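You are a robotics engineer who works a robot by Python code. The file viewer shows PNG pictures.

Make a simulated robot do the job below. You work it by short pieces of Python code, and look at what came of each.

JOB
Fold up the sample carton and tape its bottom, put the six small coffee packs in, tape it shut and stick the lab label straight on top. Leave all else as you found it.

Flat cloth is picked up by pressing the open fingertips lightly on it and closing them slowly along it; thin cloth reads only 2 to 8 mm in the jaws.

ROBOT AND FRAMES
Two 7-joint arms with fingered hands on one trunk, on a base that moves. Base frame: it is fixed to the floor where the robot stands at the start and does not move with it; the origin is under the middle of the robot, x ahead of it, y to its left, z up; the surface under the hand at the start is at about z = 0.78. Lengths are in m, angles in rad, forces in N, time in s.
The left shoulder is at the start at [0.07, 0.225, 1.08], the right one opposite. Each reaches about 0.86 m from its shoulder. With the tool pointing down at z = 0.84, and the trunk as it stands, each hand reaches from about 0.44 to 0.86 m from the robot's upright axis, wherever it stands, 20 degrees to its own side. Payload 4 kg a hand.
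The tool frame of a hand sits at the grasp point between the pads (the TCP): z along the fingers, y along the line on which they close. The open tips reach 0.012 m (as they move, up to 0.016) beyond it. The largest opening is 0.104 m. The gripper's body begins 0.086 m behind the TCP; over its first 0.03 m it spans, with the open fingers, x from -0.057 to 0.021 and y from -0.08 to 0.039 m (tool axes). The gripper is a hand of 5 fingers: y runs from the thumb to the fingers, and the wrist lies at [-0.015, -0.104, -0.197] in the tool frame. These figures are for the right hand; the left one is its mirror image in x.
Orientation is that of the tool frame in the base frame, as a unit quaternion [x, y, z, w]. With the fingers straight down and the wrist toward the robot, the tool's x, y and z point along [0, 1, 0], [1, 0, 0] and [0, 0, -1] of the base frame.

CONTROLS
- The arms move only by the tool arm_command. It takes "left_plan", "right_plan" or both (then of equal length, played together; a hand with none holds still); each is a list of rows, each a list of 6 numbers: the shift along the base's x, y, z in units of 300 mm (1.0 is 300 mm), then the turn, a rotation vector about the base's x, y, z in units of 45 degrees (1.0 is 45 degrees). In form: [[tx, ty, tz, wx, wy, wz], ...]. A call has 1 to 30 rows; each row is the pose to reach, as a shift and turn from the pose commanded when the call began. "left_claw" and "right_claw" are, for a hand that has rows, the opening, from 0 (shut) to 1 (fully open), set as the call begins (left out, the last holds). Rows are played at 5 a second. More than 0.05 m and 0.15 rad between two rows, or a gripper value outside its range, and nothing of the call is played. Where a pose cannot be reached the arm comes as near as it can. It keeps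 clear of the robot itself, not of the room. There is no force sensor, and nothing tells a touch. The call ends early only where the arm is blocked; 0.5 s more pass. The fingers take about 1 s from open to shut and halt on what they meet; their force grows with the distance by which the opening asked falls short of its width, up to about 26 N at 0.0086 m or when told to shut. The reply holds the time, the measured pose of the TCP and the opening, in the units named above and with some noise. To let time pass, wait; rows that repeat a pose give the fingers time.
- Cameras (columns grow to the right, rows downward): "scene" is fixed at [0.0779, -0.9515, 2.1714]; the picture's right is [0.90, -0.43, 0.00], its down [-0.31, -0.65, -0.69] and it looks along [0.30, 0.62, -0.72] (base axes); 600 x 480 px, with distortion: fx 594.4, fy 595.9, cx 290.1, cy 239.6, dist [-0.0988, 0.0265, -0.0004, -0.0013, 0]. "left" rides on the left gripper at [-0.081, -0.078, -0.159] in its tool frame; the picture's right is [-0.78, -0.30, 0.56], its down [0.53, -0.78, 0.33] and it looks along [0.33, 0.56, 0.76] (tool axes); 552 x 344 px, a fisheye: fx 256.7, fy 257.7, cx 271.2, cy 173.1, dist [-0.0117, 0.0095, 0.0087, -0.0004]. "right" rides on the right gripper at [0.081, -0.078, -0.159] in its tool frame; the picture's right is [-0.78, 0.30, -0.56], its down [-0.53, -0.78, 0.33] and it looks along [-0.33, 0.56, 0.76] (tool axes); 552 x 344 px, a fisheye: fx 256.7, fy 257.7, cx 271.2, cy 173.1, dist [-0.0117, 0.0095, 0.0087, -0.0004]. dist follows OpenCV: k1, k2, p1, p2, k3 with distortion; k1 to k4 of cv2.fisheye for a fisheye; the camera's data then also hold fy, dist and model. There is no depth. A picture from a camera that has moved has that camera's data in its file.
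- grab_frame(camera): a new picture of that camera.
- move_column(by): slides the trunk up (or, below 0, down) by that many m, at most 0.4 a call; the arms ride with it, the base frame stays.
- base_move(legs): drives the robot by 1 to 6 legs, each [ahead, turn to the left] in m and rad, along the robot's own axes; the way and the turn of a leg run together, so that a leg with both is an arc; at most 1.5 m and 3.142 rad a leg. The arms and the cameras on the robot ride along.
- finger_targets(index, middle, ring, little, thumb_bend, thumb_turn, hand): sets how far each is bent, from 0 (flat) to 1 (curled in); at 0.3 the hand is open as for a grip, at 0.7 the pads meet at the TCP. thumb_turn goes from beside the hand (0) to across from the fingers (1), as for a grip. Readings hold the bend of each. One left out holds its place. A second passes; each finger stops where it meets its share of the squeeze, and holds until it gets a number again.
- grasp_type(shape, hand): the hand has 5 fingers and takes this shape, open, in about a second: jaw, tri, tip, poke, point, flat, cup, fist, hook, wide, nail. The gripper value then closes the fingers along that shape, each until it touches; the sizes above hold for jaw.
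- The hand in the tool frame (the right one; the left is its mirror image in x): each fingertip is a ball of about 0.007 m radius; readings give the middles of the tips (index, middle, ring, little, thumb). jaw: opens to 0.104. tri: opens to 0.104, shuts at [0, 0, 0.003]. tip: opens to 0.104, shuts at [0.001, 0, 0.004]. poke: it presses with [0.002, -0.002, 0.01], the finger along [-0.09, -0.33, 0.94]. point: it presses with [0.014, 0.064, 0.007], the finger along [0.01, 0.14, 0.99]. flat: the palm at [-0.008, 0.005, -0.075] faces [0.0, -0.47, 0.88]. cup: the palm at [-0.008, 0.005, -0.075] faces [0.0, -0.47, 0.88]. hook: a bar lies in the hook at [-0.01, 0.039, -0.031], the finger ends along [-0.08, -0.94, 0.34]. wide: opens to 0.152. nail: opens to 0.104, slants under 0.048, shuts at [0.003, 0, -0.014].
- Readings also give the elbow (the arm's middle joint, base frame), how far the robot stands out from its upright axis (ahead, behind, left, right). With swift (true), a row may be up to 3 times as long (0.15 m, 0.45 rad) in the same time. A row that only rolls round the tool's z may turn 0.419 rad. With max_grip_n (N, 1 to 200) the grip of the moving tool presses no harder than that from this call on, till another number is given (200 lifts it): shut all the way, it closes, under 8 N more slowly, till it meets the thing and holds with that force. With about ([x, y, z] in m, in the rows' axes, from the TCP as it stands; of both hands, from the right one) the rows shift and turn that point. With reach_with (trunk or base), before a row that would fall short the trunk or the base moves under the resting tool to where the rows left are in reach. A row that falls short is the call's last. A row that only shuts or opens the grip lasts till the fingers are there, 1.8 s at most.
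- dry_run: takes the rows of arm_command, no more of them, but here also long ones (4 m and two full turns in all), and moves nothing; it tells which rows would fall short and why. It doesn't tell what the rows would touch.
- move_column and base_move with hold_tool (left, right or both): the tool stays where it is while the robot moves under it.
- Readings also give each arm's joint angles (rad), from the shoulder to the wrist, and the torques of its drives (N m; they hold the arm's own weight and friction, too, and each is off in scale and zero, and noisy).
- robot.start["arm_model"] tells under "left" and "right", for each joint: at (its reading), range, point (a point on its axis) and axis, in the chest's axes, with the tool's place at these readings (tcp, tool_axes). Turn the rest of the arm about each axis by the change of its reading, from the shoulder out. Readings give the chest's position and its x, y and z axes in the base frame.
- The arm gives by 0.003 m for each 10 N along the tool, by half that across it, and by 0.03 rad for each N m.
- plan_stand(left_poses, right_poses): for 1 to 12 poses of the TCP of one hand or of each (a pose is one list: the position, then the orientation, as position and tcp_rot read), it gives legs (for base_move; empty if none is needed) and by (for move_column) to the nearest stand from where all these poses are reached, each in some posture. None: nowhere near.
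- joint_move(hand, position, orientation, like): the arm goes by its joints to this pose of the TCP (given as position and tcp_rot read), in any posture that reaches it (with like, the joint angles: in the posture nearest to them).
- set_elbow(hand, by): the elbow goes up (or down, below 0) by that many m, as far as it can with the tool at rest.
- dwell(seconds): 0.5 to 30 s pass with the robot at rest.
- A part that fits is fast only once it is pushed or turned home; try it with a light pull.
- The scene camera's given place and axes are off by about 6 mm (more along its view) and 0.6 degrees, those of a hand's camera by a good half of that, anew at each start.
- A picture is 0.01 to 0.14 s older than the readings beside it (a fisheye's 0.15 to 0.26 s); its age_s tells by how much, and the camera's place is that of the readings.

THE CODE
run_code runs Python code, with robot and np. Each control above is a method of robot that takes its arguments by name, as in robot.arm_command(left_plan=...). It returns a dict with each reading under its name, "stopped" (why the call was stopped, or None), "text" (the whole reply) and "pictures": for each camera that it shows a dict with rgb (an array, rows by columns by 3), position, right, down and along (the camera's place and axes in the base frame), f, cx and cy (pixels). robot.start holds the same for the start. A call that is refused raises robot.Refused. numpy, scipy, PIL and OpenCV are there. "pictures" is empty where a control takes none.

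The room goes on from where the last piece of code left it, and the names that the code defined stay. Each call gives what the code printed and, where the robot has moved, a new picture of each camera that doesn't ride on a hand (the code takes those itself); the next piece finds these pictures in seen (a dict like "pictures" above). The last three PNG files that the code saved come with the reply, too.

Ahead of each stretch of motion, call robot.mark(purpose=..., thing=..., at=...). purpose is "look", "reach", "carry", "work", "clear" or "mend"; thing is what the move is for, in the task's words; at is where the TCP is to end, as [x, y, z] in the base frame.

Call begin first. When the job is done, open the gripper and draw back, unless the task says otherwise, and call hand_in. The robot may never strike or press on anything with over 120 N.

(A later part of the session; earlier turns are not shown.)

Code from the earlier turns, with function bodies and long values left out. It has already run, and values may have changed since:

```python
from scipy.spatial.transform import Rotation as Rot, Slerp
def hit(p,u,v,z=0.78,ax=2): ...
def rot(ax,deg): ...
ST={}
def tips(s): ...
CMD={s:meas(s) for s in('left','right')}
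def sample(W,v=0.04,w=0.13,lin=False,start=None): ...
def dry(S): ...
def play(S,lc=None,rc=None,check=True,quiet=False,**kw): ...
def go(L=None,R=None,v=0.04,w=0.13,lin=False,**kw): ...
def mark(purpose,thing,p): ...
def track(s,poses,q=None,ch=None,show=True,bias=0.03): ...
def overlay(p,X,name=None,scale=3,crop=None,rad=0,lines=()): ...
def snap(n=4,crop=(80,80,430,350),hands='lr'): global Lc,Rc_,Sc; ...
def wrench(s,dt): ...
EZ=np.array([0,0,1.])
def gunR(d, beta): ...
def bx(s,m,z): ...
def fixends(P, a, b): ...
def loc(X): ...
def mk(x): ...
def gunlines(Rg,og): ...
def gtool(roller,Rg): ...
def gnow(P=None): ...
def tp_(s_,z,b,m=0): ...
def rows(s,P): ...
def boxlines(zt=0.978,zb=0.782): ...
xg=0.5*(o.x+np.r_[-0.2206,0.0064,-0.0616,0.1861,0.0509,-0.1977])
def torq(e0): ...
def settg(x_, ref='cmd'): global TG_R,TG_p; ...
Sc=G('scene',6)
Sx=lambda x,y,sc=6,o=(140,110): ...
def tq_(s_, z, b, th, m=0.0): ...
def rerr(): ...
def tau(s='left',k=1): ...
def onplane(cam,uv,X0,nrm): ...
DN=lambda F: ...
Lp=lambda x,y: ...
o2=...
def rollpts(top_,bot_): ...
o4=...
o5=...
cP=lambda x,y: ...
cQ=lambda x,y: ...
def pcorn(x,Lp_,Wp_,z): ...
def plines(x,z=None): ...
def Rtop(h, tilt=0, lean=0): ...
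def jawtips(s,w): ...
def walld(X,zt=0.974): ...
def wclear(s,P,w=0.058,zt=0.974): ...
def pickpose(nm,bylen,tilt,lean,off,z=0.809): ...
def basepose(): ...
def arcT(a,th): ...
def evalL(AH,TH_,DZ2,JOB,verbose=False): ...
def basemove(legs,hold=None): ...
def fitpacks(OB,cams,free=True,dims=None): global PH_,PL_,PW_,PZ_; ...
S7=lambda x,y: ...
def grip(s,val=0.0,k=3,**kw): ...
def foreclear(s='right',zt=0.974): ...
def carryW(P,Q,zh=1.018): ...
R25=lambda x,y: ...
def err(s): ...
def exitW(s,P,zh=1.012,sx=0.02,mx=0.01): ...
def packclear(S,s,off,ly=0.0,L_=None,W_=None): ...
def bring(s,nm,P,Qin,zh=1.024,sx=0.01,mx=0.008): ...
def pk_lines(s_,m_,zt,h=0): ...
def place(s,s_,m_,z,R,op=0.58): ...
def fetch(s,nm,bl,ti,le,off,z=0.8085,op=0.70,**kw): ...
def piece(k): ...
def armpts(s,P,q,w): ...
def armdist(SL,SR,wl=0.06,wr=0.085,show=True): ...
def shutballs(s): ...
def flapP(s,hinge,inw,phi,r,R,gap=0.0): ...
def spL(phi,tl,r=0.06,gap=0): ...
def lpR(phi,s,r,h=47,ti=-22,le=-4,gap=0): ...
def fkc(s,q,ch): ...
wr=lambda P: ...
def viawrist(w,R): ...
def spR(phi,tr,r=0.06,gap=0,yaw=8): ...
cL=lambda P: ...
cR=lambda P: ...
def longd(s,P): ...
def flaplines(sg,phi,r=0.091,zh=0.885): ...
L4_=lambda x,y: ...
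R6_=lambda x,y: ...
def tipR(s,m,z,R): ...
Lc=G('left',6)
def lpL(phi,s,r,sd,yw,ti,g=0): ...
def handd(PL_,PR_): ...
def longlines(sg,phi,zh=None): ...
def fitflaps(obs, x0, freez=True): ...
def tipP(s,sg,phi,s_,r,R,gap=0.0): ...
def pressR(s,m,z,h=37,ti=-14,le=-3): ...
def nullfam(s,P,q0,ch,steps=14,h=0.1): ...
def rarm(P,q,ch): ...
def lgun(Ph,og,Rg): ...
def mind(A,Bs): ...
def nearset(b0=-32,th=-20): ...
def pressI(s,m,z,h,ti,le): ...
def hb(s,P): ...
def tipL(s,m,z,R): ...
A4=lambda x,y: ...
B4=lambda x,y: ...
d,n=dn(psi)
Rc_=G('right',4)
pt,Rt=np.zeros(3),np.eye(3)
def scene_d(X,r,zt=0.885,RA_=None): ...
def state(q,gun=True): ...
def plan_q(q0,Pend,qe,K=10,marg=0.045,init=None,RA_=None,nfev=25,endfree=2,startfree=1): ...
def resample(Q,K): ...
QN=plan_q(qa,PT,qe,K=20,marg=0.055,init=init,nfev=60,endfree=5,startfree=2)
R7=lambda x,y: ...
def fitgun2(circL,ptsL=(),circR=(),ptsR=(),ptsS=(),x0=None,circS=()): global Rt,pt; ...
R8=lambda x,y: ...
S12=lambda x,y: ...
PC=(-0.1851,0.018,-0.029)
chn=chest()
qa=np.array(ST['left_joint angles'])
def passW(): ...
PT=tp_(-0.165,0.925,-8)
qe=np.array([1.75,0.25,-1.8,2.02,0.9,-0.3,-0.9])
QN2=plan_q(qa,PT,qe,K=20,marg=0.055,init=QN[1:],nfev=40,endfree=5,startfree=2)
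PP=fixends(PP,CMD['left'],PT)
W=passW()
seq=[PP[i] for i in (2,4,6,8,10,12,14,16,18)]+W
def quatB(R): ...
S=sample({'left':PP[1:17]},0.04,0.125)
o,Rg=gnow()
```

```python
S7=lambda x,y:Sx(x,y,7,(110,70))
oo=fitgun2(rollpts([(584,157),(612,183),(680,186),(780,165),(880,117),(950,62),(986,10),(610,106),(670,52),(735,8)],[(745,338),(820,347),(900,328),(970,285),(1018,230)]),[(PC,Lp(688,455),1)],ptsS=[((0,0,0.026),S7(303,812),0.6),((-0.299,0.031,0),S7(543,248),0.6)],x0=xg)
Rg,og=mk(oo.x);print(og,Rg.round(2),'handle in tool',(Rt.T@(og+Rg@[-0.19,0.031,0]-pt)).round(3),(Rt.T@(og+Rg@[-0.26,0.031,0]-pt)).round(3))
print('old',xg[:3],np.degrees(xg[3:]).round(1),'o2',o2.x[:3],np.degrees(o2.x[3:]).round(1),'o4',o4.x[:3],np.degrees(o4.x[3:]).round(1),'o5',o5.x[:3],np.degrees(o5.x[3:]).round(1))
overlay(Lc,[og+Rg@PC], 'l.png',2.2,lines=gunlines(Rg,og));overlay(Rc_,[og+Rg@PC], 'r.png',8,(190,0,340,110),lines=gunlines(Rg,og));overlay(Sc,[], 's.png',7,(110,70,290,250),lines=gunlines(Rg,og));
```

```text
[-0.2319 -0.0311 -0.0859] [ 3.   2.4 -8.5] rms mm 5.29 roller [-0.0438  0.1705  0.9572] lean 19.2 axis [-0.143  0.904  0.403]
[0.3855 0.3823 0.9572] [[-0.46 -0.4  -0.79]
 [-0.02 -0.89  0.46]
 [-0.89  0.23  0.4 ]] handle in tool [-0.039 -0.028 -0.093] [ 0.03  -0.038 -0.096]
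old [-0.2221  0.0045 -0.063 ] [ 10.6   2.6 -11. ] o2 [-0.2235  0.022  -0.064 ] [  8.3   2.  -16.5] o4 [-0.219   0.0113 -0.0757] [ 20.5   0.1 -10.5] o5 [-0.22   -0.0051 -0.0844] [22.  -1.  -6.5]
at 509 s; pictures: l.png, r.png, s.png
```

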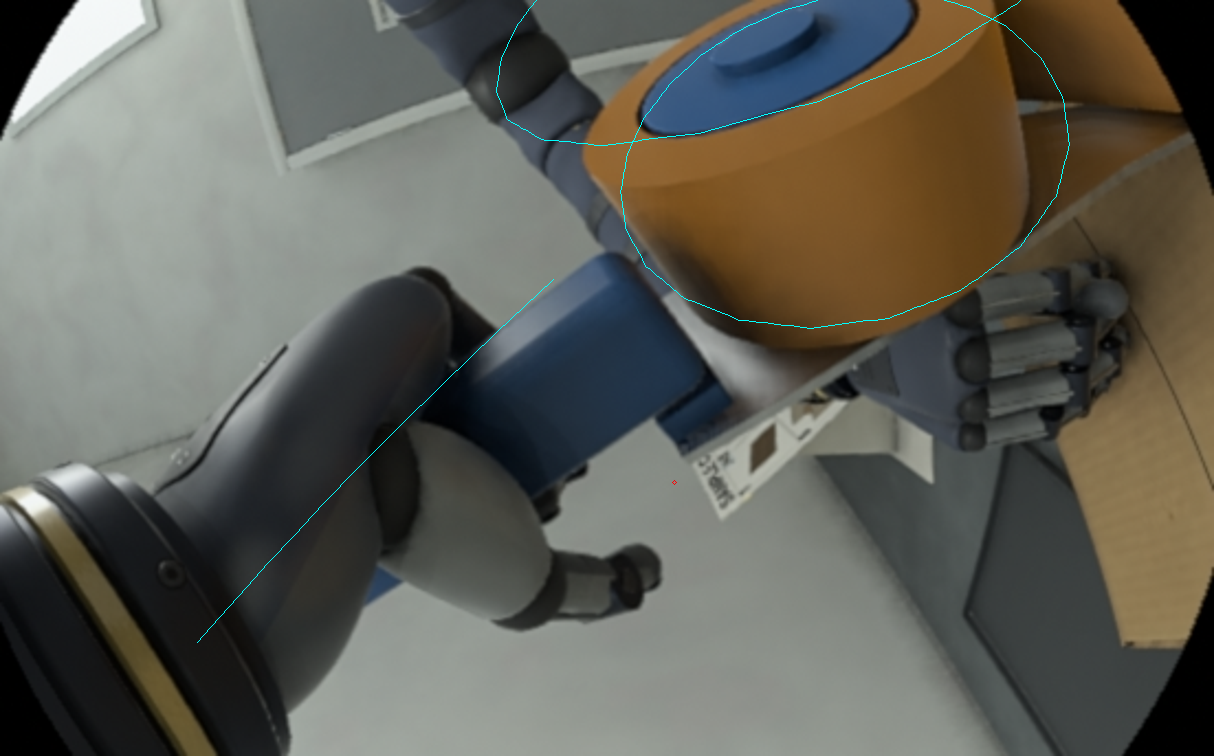

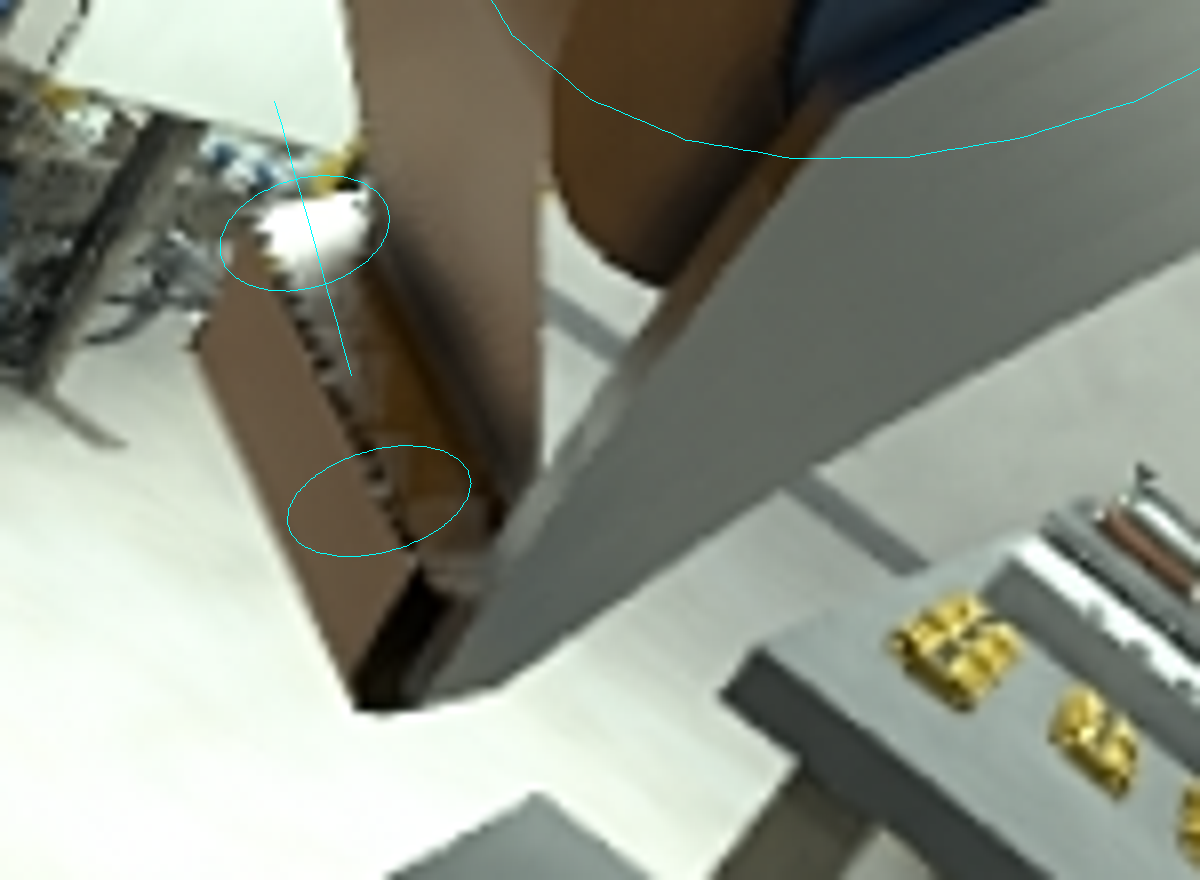

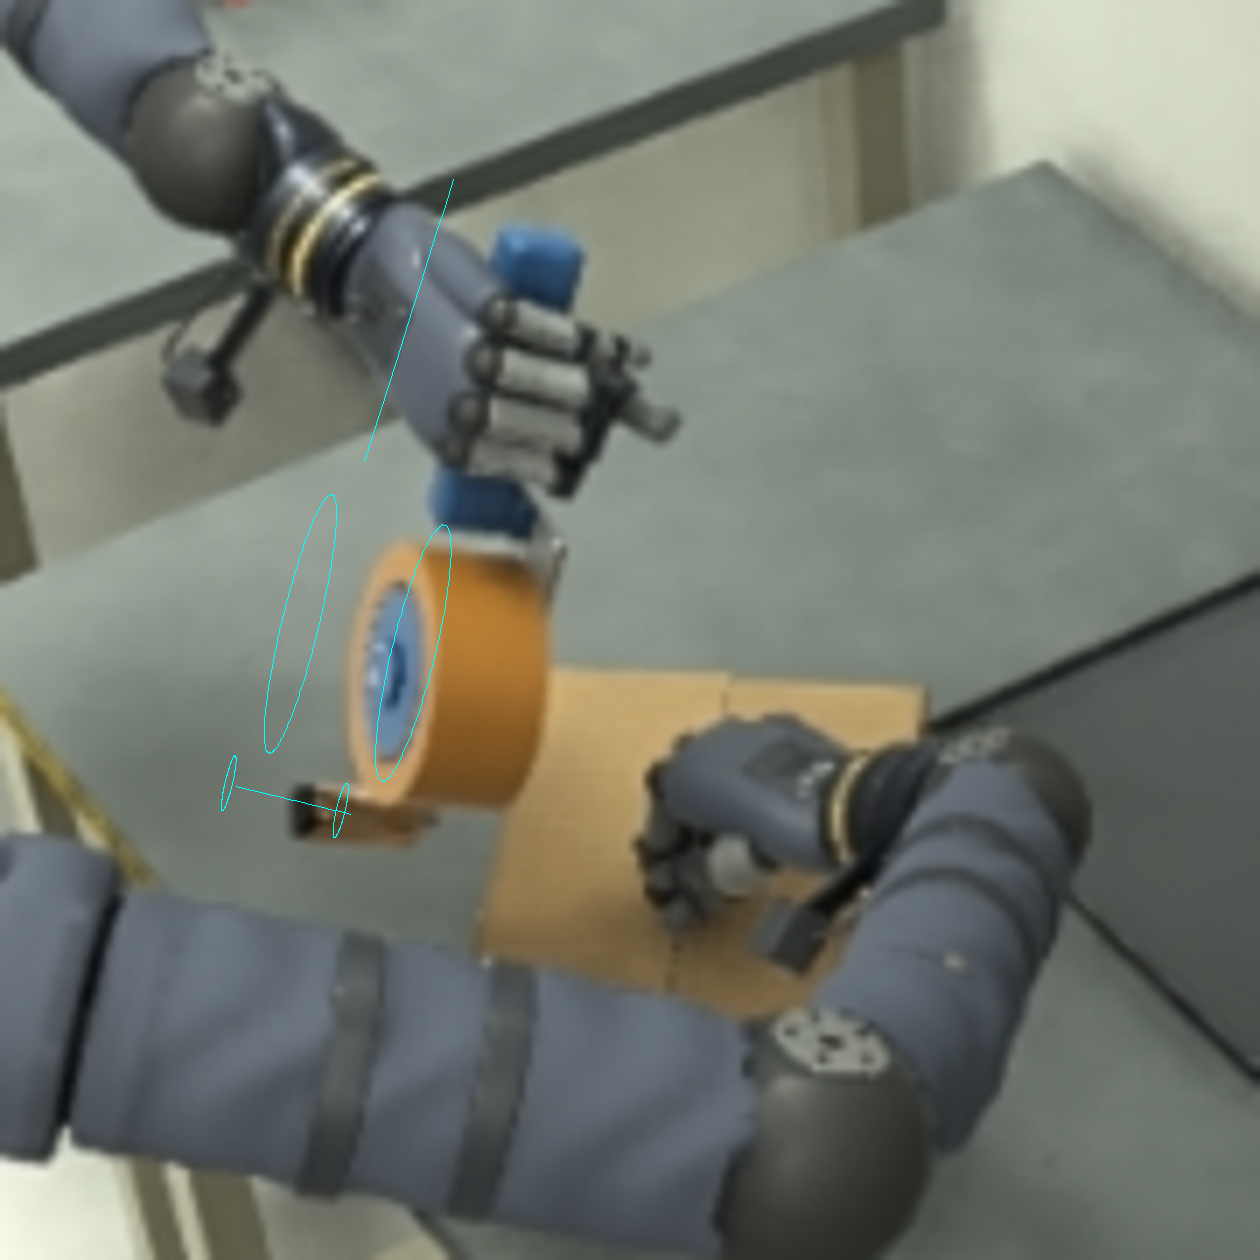

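```python
def xfrom(rv,hp=(0.004,-0.003,-0.063),f=-0.226):
    Rm=Rot.from_rotvec(np.radians(rv)).as_matrix()@np.diag([-1,1,-1.]);return np.r_[np.array(hp)-Rm@[f,0.031,0],np.radians(rv)]
def multifit(*a,starts=((20,0,-10),(25,5,0),(15,0,-15),(30,0,-5),(10,0,0)),**k):
    best=None
    for rv in starts:
        o_=fitgun2(*a,x0=xfrom(rv),**k)
        if best is None or o_.fun[:-6].std()<best.fun[:-6].std(): best=o_
    return best
cL_=rollpts([(584,157),(612,183),(680,186),(780,165),(880,117),(950,62),(986,10),(610,106),(670,52),(735,8)],[(745,338),(820,347),(900,328),(970,285),(1018,230)])
oo=multifit(cL_,[(PC,Lp(688,455),1)],ptsS=[((0,0,0.026),S7(303,812),0.6),((-0.299,0.031,0),S7(543,248),0.6)])
Rg,og=mk(oo.x);print(og,Rg.round(2),'handle in tool',(Rt.T@(og+Rg@[-0.19,0.031,0]-pt)).round(3),(Rt.T@(og+Rg@[-0.26,0.031,0]-pt)).round(3))
overlay(Lc,[og+Rg@PC], 'l.png',2.2,lines=gunlines(Rg,og));overlay(Rc_,[og+Rg@PC], 'r.png',8,(190,0,340,110),lines=gunlines(Rg,og));overlay(Sc,[], 's.png',7,(110,70,290,250),lines=gunlines(Rg,og));
```

```text
[-0.2286 -0.0228 -0.0549] [16.1  4.4 -4.8] rms mm 0.68 roller [-0.0488  0.1402  0.9477] lean 14.3 axis [-0.365  0.846  0.389]
[-0.2286 -0.0229 -0.0549] [16.1  4.5 -4.8] rms mm 0.68 roller [-0.0488  0.1402  0.9477] lean 14.3 axis [-0.365  0.846  0.389]
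[-0.2319 -0.0311 -0.0855] [ 3.6  2.4 -8.3] rms mm 5.3 roller [-0.0438  0.1703  0.957 ] lean 19.1 axis [-0.153  0.902  0.405]
[-0.2286 -0.0228 -0.055 ] [16.1  4.4 -4.8] rms mm 0.68 roller [-0.0488  0.1402  0.9477] lean 14.3 axis [-0.365  0.846  0.389]
[-0.2286 -0.0229 -0.0549] [16.1  4.5 -4.8] rms mm 0.68 roller [-0.0488  0.1402  0.9477] lean 14.3 axis [-0.365  0.846  0.389]
[0.4058 0.3592 0.9477] [[-0.4  -0.24 -0.89]
 [ 0.02 -0.97  0.25]
 [-0.92  0.08  0.39]] handle in tool [-0.037 -0.007 -0.063] [ 0.033 -0.012 -0.069]
at 509 s; pictures: l.png, r.png, s.png
```

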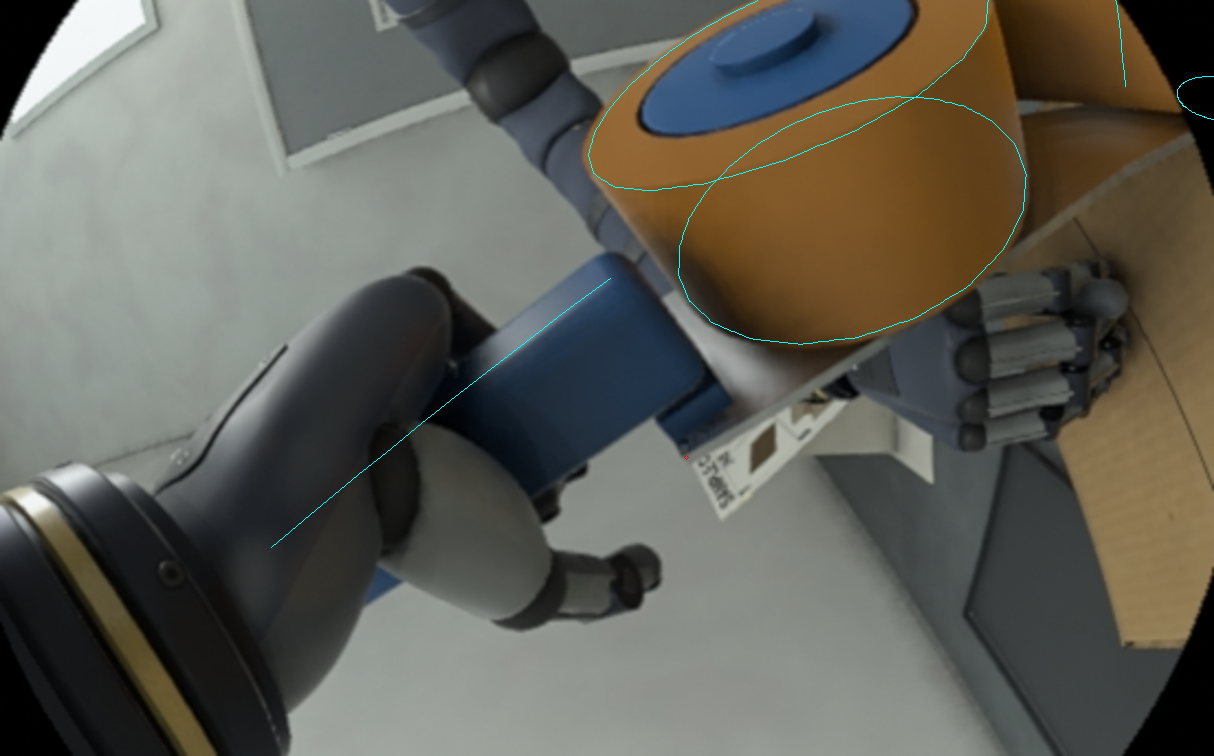

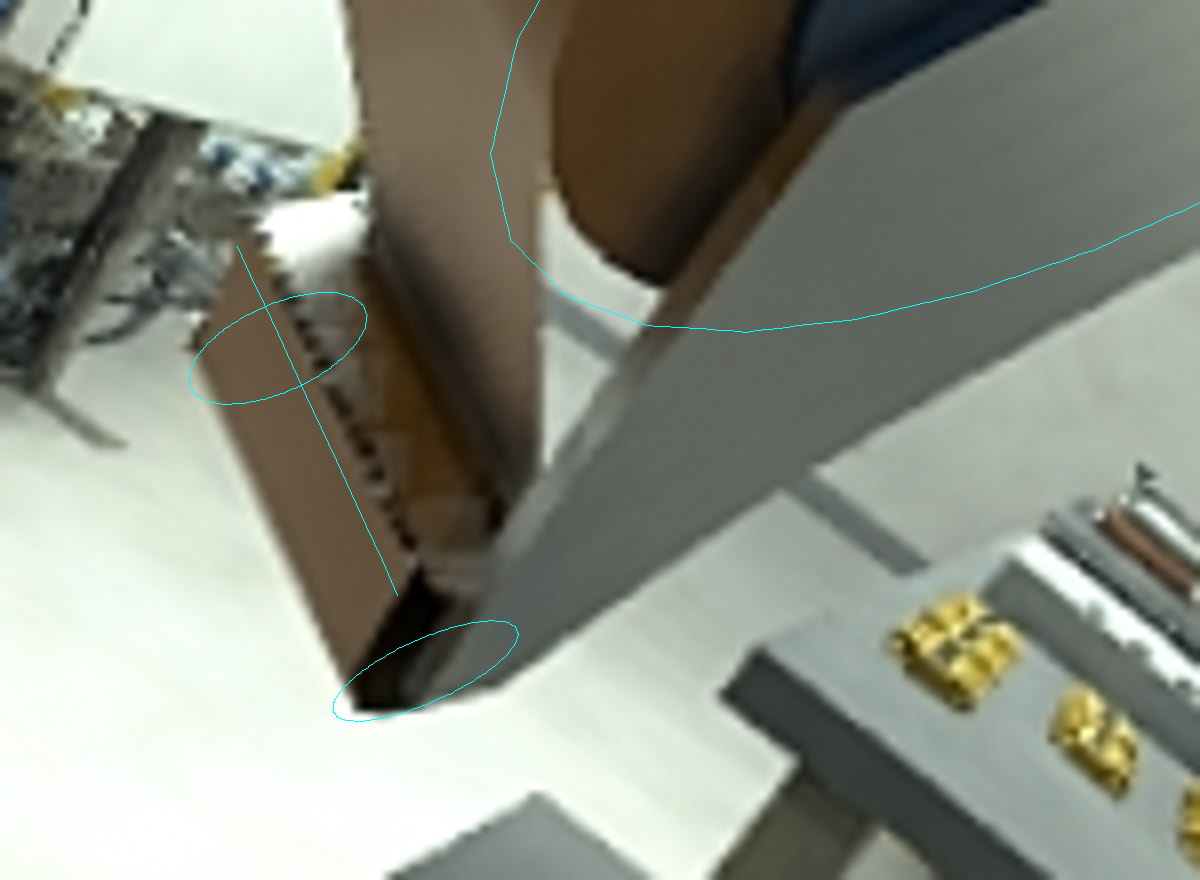

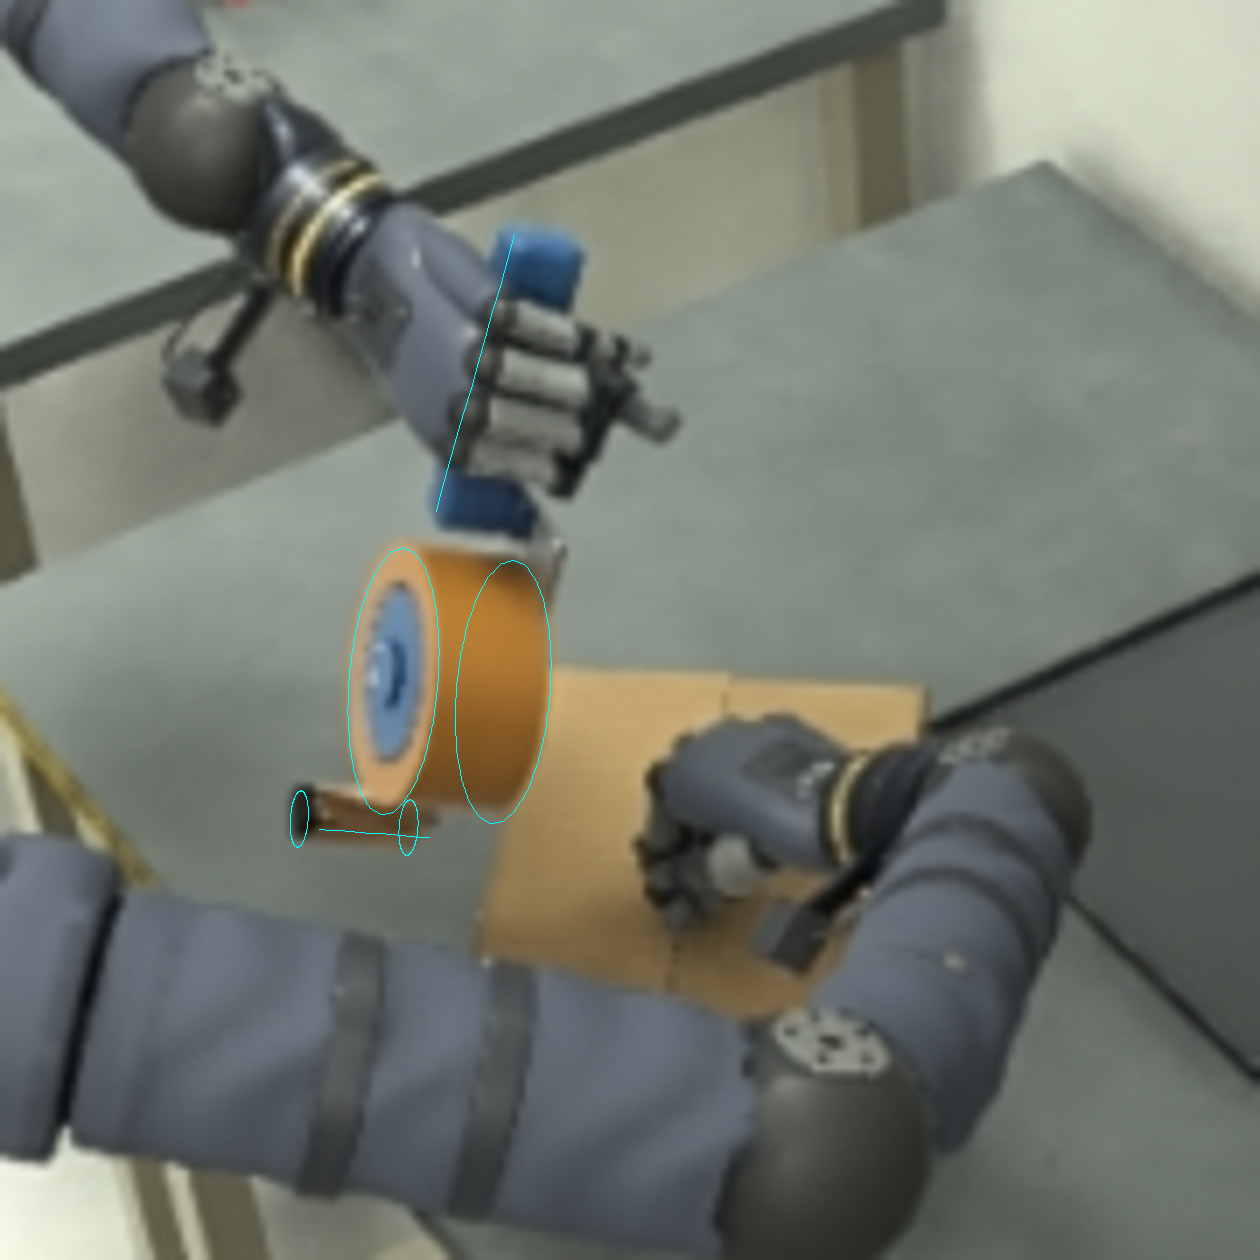

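```python
x3=oo.x.copy();settg(x3)
xm=x3.copy();xm[1]+=0.012;xm[5]-=np.radians(3);xm[2]-=0.006;xm[4]-=np.radians(1.5)
P0=CMD['left'];settg(xm);PH=tp_(-0.168,0.922,-10,0.008);o0,Rg0_=gnow(P0)
Rm_=Slerp([0,1],Rot.from_matrix([Rg0_,gunR(d,-10)]))(0.55).as_matrix()
W=[gtool(bx(-0.135,0.085,0.945),Rm_),PH]
S=sample({'left':W},0.035,0.11);print(len(S['left']))
r=track('left',S['left'],show=False)
for x_ in (x3,xg):
    settg(x_);print(np.array([[v.min() for v in scene_d(*state(q[0])[1:3])] for q in r]).min(0).round(3))
settg(xm);play(S)
snap(n=6,crop=(100,70,300,260))
o,Rg=gnow();print(loc(o),ST['left_bend'])
overlay(Lc,[o+Rg@PC], 'l.png',2.2,lines=gunlines(Rg,o));overlay(Rc_,[o+Rg@PC], 'r.png',4,(0,0,300,300),lines=gunlines(Rg,o));overlay(Sc,[], 's.png',7,(110,90,290,270),lines=gunlines(Rg,o));
```

```text
8
[0.029 0.124 0.322 0.133 0.028]
[0.044 0.123 0.322 0.123 0.036]
left p [0.4226 0.0655 1.1325] err mm [-2.7 -3.2  2.1] rot [-0.2  1.   0.4] w 0.0358 q [ 1.74  0.2  -1.84  2.08  0.06 -0.33 -0.08] elb [0.48 0.56 1.28]
[-0.1756  0.011   0.9235] [0.93, 0.94, 0.92, 0.79, 0.44, 1.0]
at 511 s; pictures: scene, l.png, r.png, s.png
```

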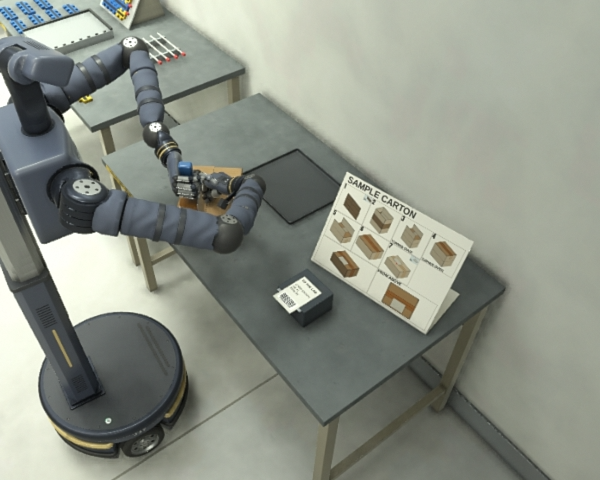

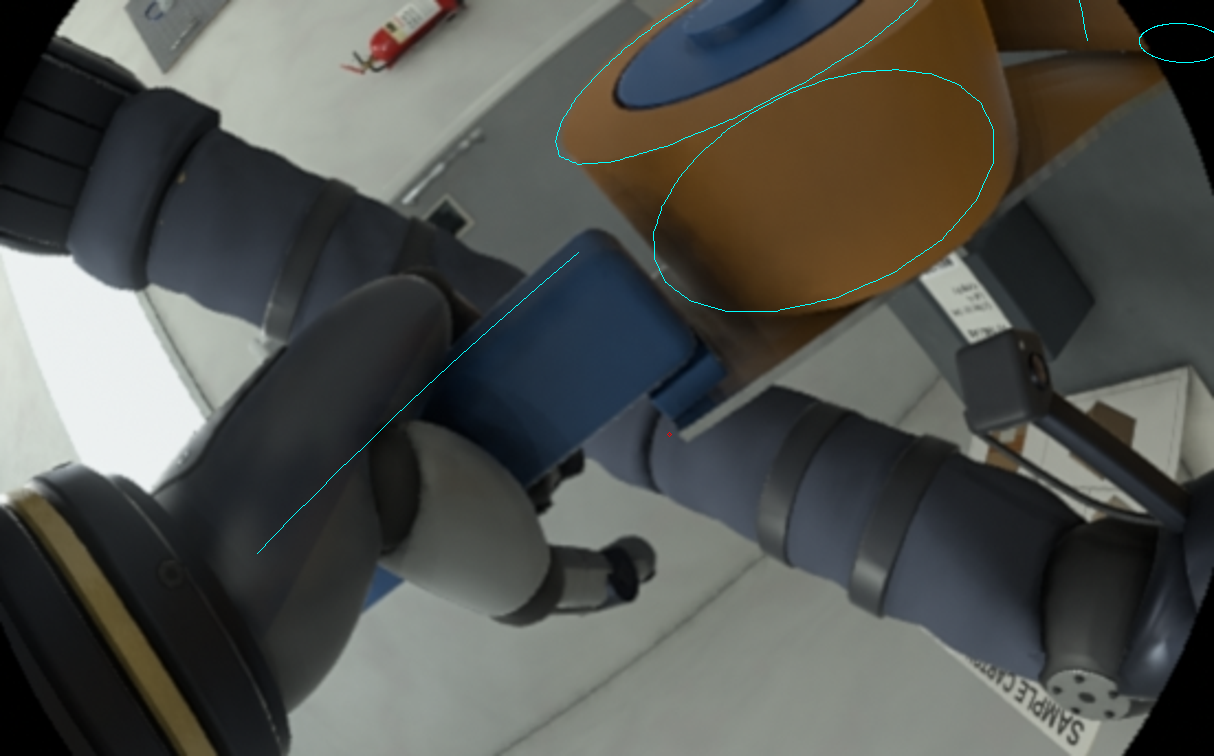

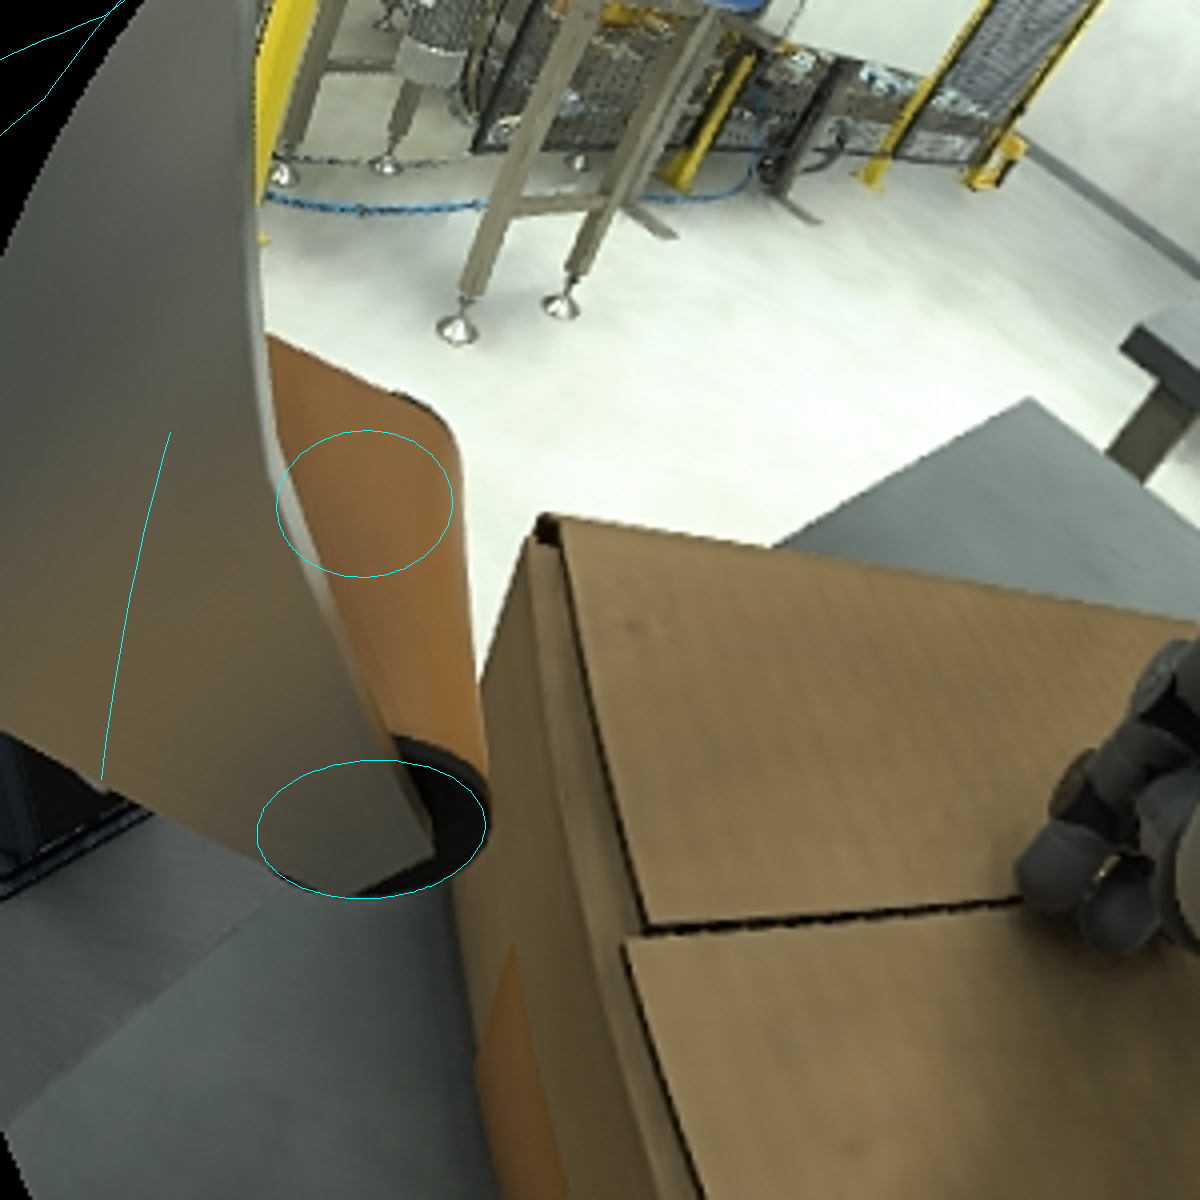

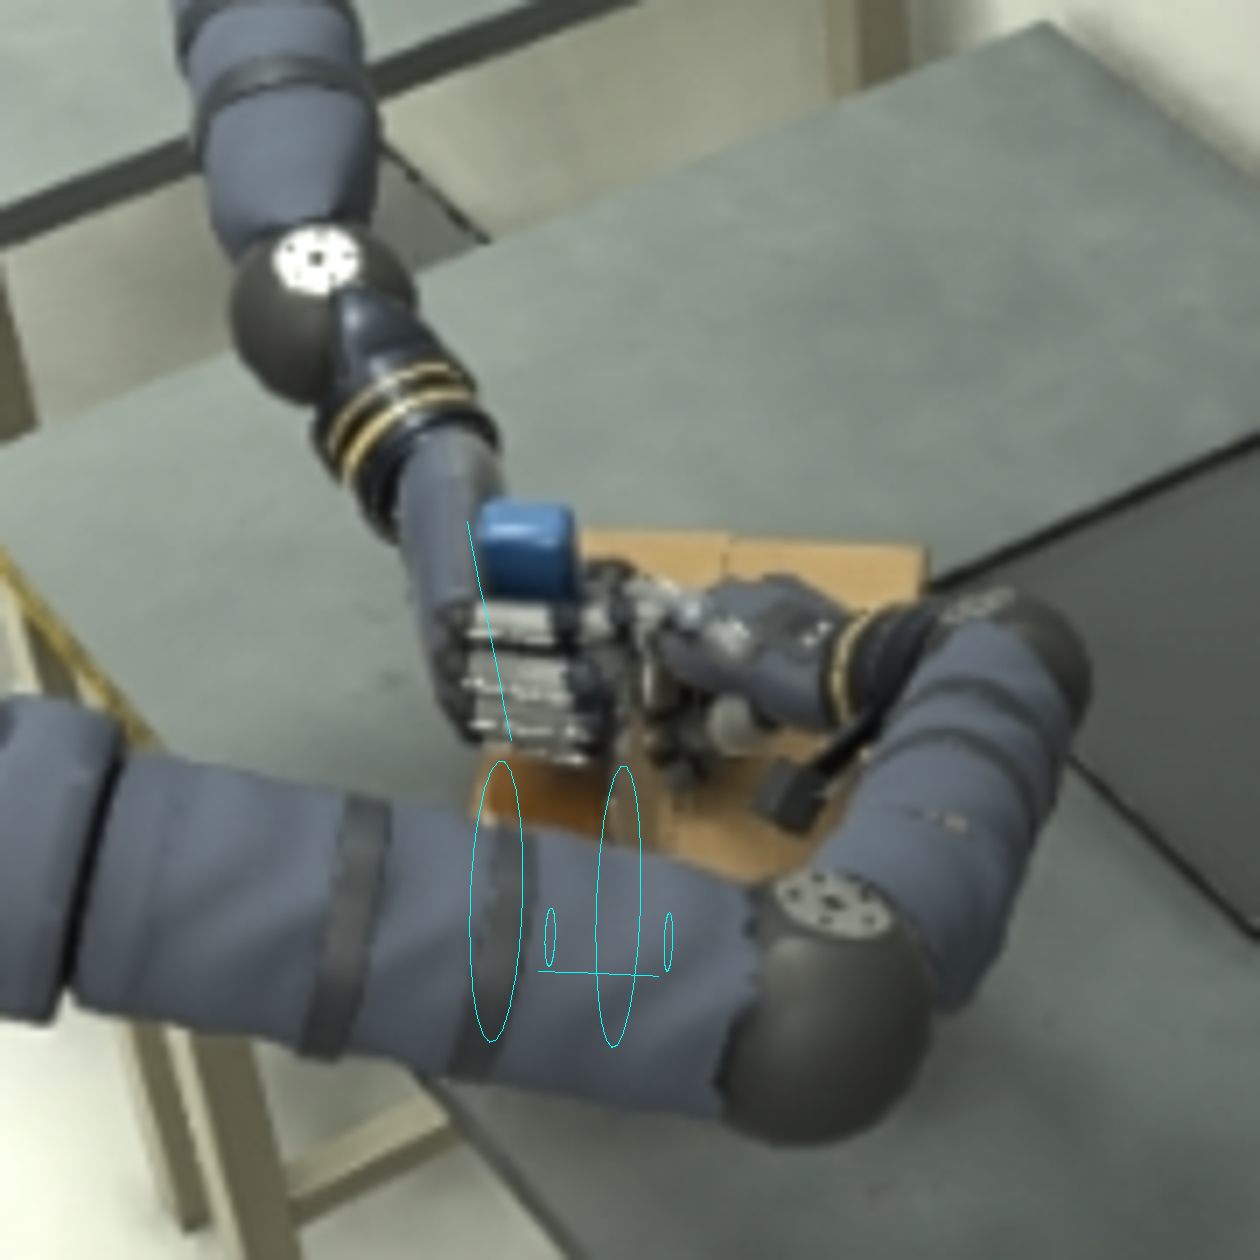

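```python
R4=lambda x,y:Sx(x,y,4,(0,0));S7=lambda x,y:Sx(x,y,7,(110,90))
cL_=rollpts([(558,140),(582,168),(650,160),(740,130),(830,85),(900,35),(935,3),(600,75),(660,22)],[(720,308),(800,313),(880,292),(950,250),(1000,200),(1018,160)])
cR_=[(((0,0),0.0123,-0.025),[R4(*p) for p in [(400,735),(450,750),(489,800),(470,868),(400,893)]]),(((0,0),0.0123,0.026),[R4(*p) for p in [(400,393),(440,412),(459,450)]])]
oo=fitgun2(cL_,[(PC,Lp(684,437),1)],circR=cR_,ptsS=[((-0.299,0.031,0),S7(527,522),0.6)],x0=xm)
Rg,og=mk(oo.x)
print('near-left corner',loc(hit(Rc_,*R4(553,516),0.885)),'seam near end',loc(hit(Rc_,*R4(648,925),0.885)),loc(hit(Rc_,*R4(628,943),0.885)),'seam mid',loc(hit(Rc_,*R4(1015,902),0.885)),'left edge',loc(hit(Rc_,*R4(1190,622),0.885)),'wall top',loc(hit(Rc_,*R4(530,540),0.881)),loc(hit(Rc_,*R4(660,1195),0.881)))
print('old tail top',[loc(onplane(Rc_,*R4(*p),bx(-0.133,0,0.8),d)) for p in [(515,942),(570,1195)]])
overlay(Lc,[og+Rg@PC], 'l.png',2.2,lines=gunlines(Rg,og));overlay(Rc_,[og+Rg@PC], 'r.png',4,(0,40,300,344),lines=gunlines(Rg,og)+boxlines(0.885));
```

```text
[-0.2314 -0.0086 -0.0686] [15.8  1.2 -7.5] rms mm 0.77 roller [-0.1692  0.0142  0.9234] lean -10.2 axis [0.001 0.999 0.044]
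near-left corner [-0.1305  0.0909  0.885 ] seam near end [-0.1294 -0.0027  0.885 ] [-0.1334 -0.0055  0.885 ] seam mid [-0.0551 -0.0037  0.885 ] left edge [0.0753 0.0916 0.885 ] wall top [-0.1348  0.0872  0.881 ] [-0.1387 -0.0423  0.881 ]
Traceback (most recent call last):
  File "code306", line 7, in <module>
    print('old tail top',[loc(onplane(Rc_,*R4(*p),bx(-0.133,0,0.8),d)) for p in [(515,942),(570,1195)]])
                              ~~~~~~~^^^^^^^^^^^^^^^^^^^^^^^^^^^^^^^^
TypeError: onplane() takes 4 positional arguments but 5 were given
at 511 s; pictures: none, as the robot has not moved
```

```python
x4=oo.x.copy();settg(x4);MS=-0.003
W=[tp_(-0.168,0.875,-20,0.003),tp_(-0.162,0.841,-30,MS)]
S=sample({'left':W+[tq_(-0.149,0.836,-33,0,MS),tq_(-0.149,0.836,-33,-20,MS)]},0.025,0.09);r=track('left',S['left'],show=False)
print(np.array([[v.min() for v in scene_d(*state(q[0])[1:3])] for q in r]).min(0).round(3),dry(S)[:40])
mark('work','tape on the carton top: press its end on the near wall',tq_(-0.149,0.836,-33,-19,MS)[0])
go(L=W,v=0.025,w=0.09)
e0=rerr();t0=tau();tR0=err('right')
go(L=[tq_(-0.149,0.836,-33,0,MS),tq_(-0.149,0.836,-33,-15,MS)],v=0.014,w=0.075)
print('M',torq(e0),'F',DN(wrench('left',tau()-t0)),err('right')-tR0,ST['left_bend'])
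snap(n=6,crop=(100,70,300,260))
o,Rg=gnow();print(loc(o))
overlay(Lc,[], 'l.png',2.2);overlay(Rc_,[], 'r.png',4,(0,44,300,344),lines=boxlines(0.885));
```

```text
[-0.013  0.035  0.418  0.084  0.028] every row is in reach
left fingertips at
left p [0.392  0.0155 1.008 ] err mm [-2.6 -2.7  0.6] rot [-0.3  0.7  1. ] w 0.0327 q [ 1.66 -0.14 -2.02  1.91  0.17 -0.57 -0.35] elb [0.47 0.45 1.25]
left p [0.3953 0.0216 0.9912] err mm [-4.7 -3.3  1.3] rot [-0.3  0.5  1.2] w 0.032 q [ 1.76 -0.27 -2.04  1.87  0.54 -0.7  -0.69] elb [0.45 0.41 1.29]
M -0.05 F [ 0.9 -1.3 -1.2] [0. 0. 0.] [0.92, 0.94, 0.92, 0.79, 0.49, 1.0]
[-0.1176  0.0033  0.88  ]
at 515 s; pictures: scene, s.png, l.png, r.png
```

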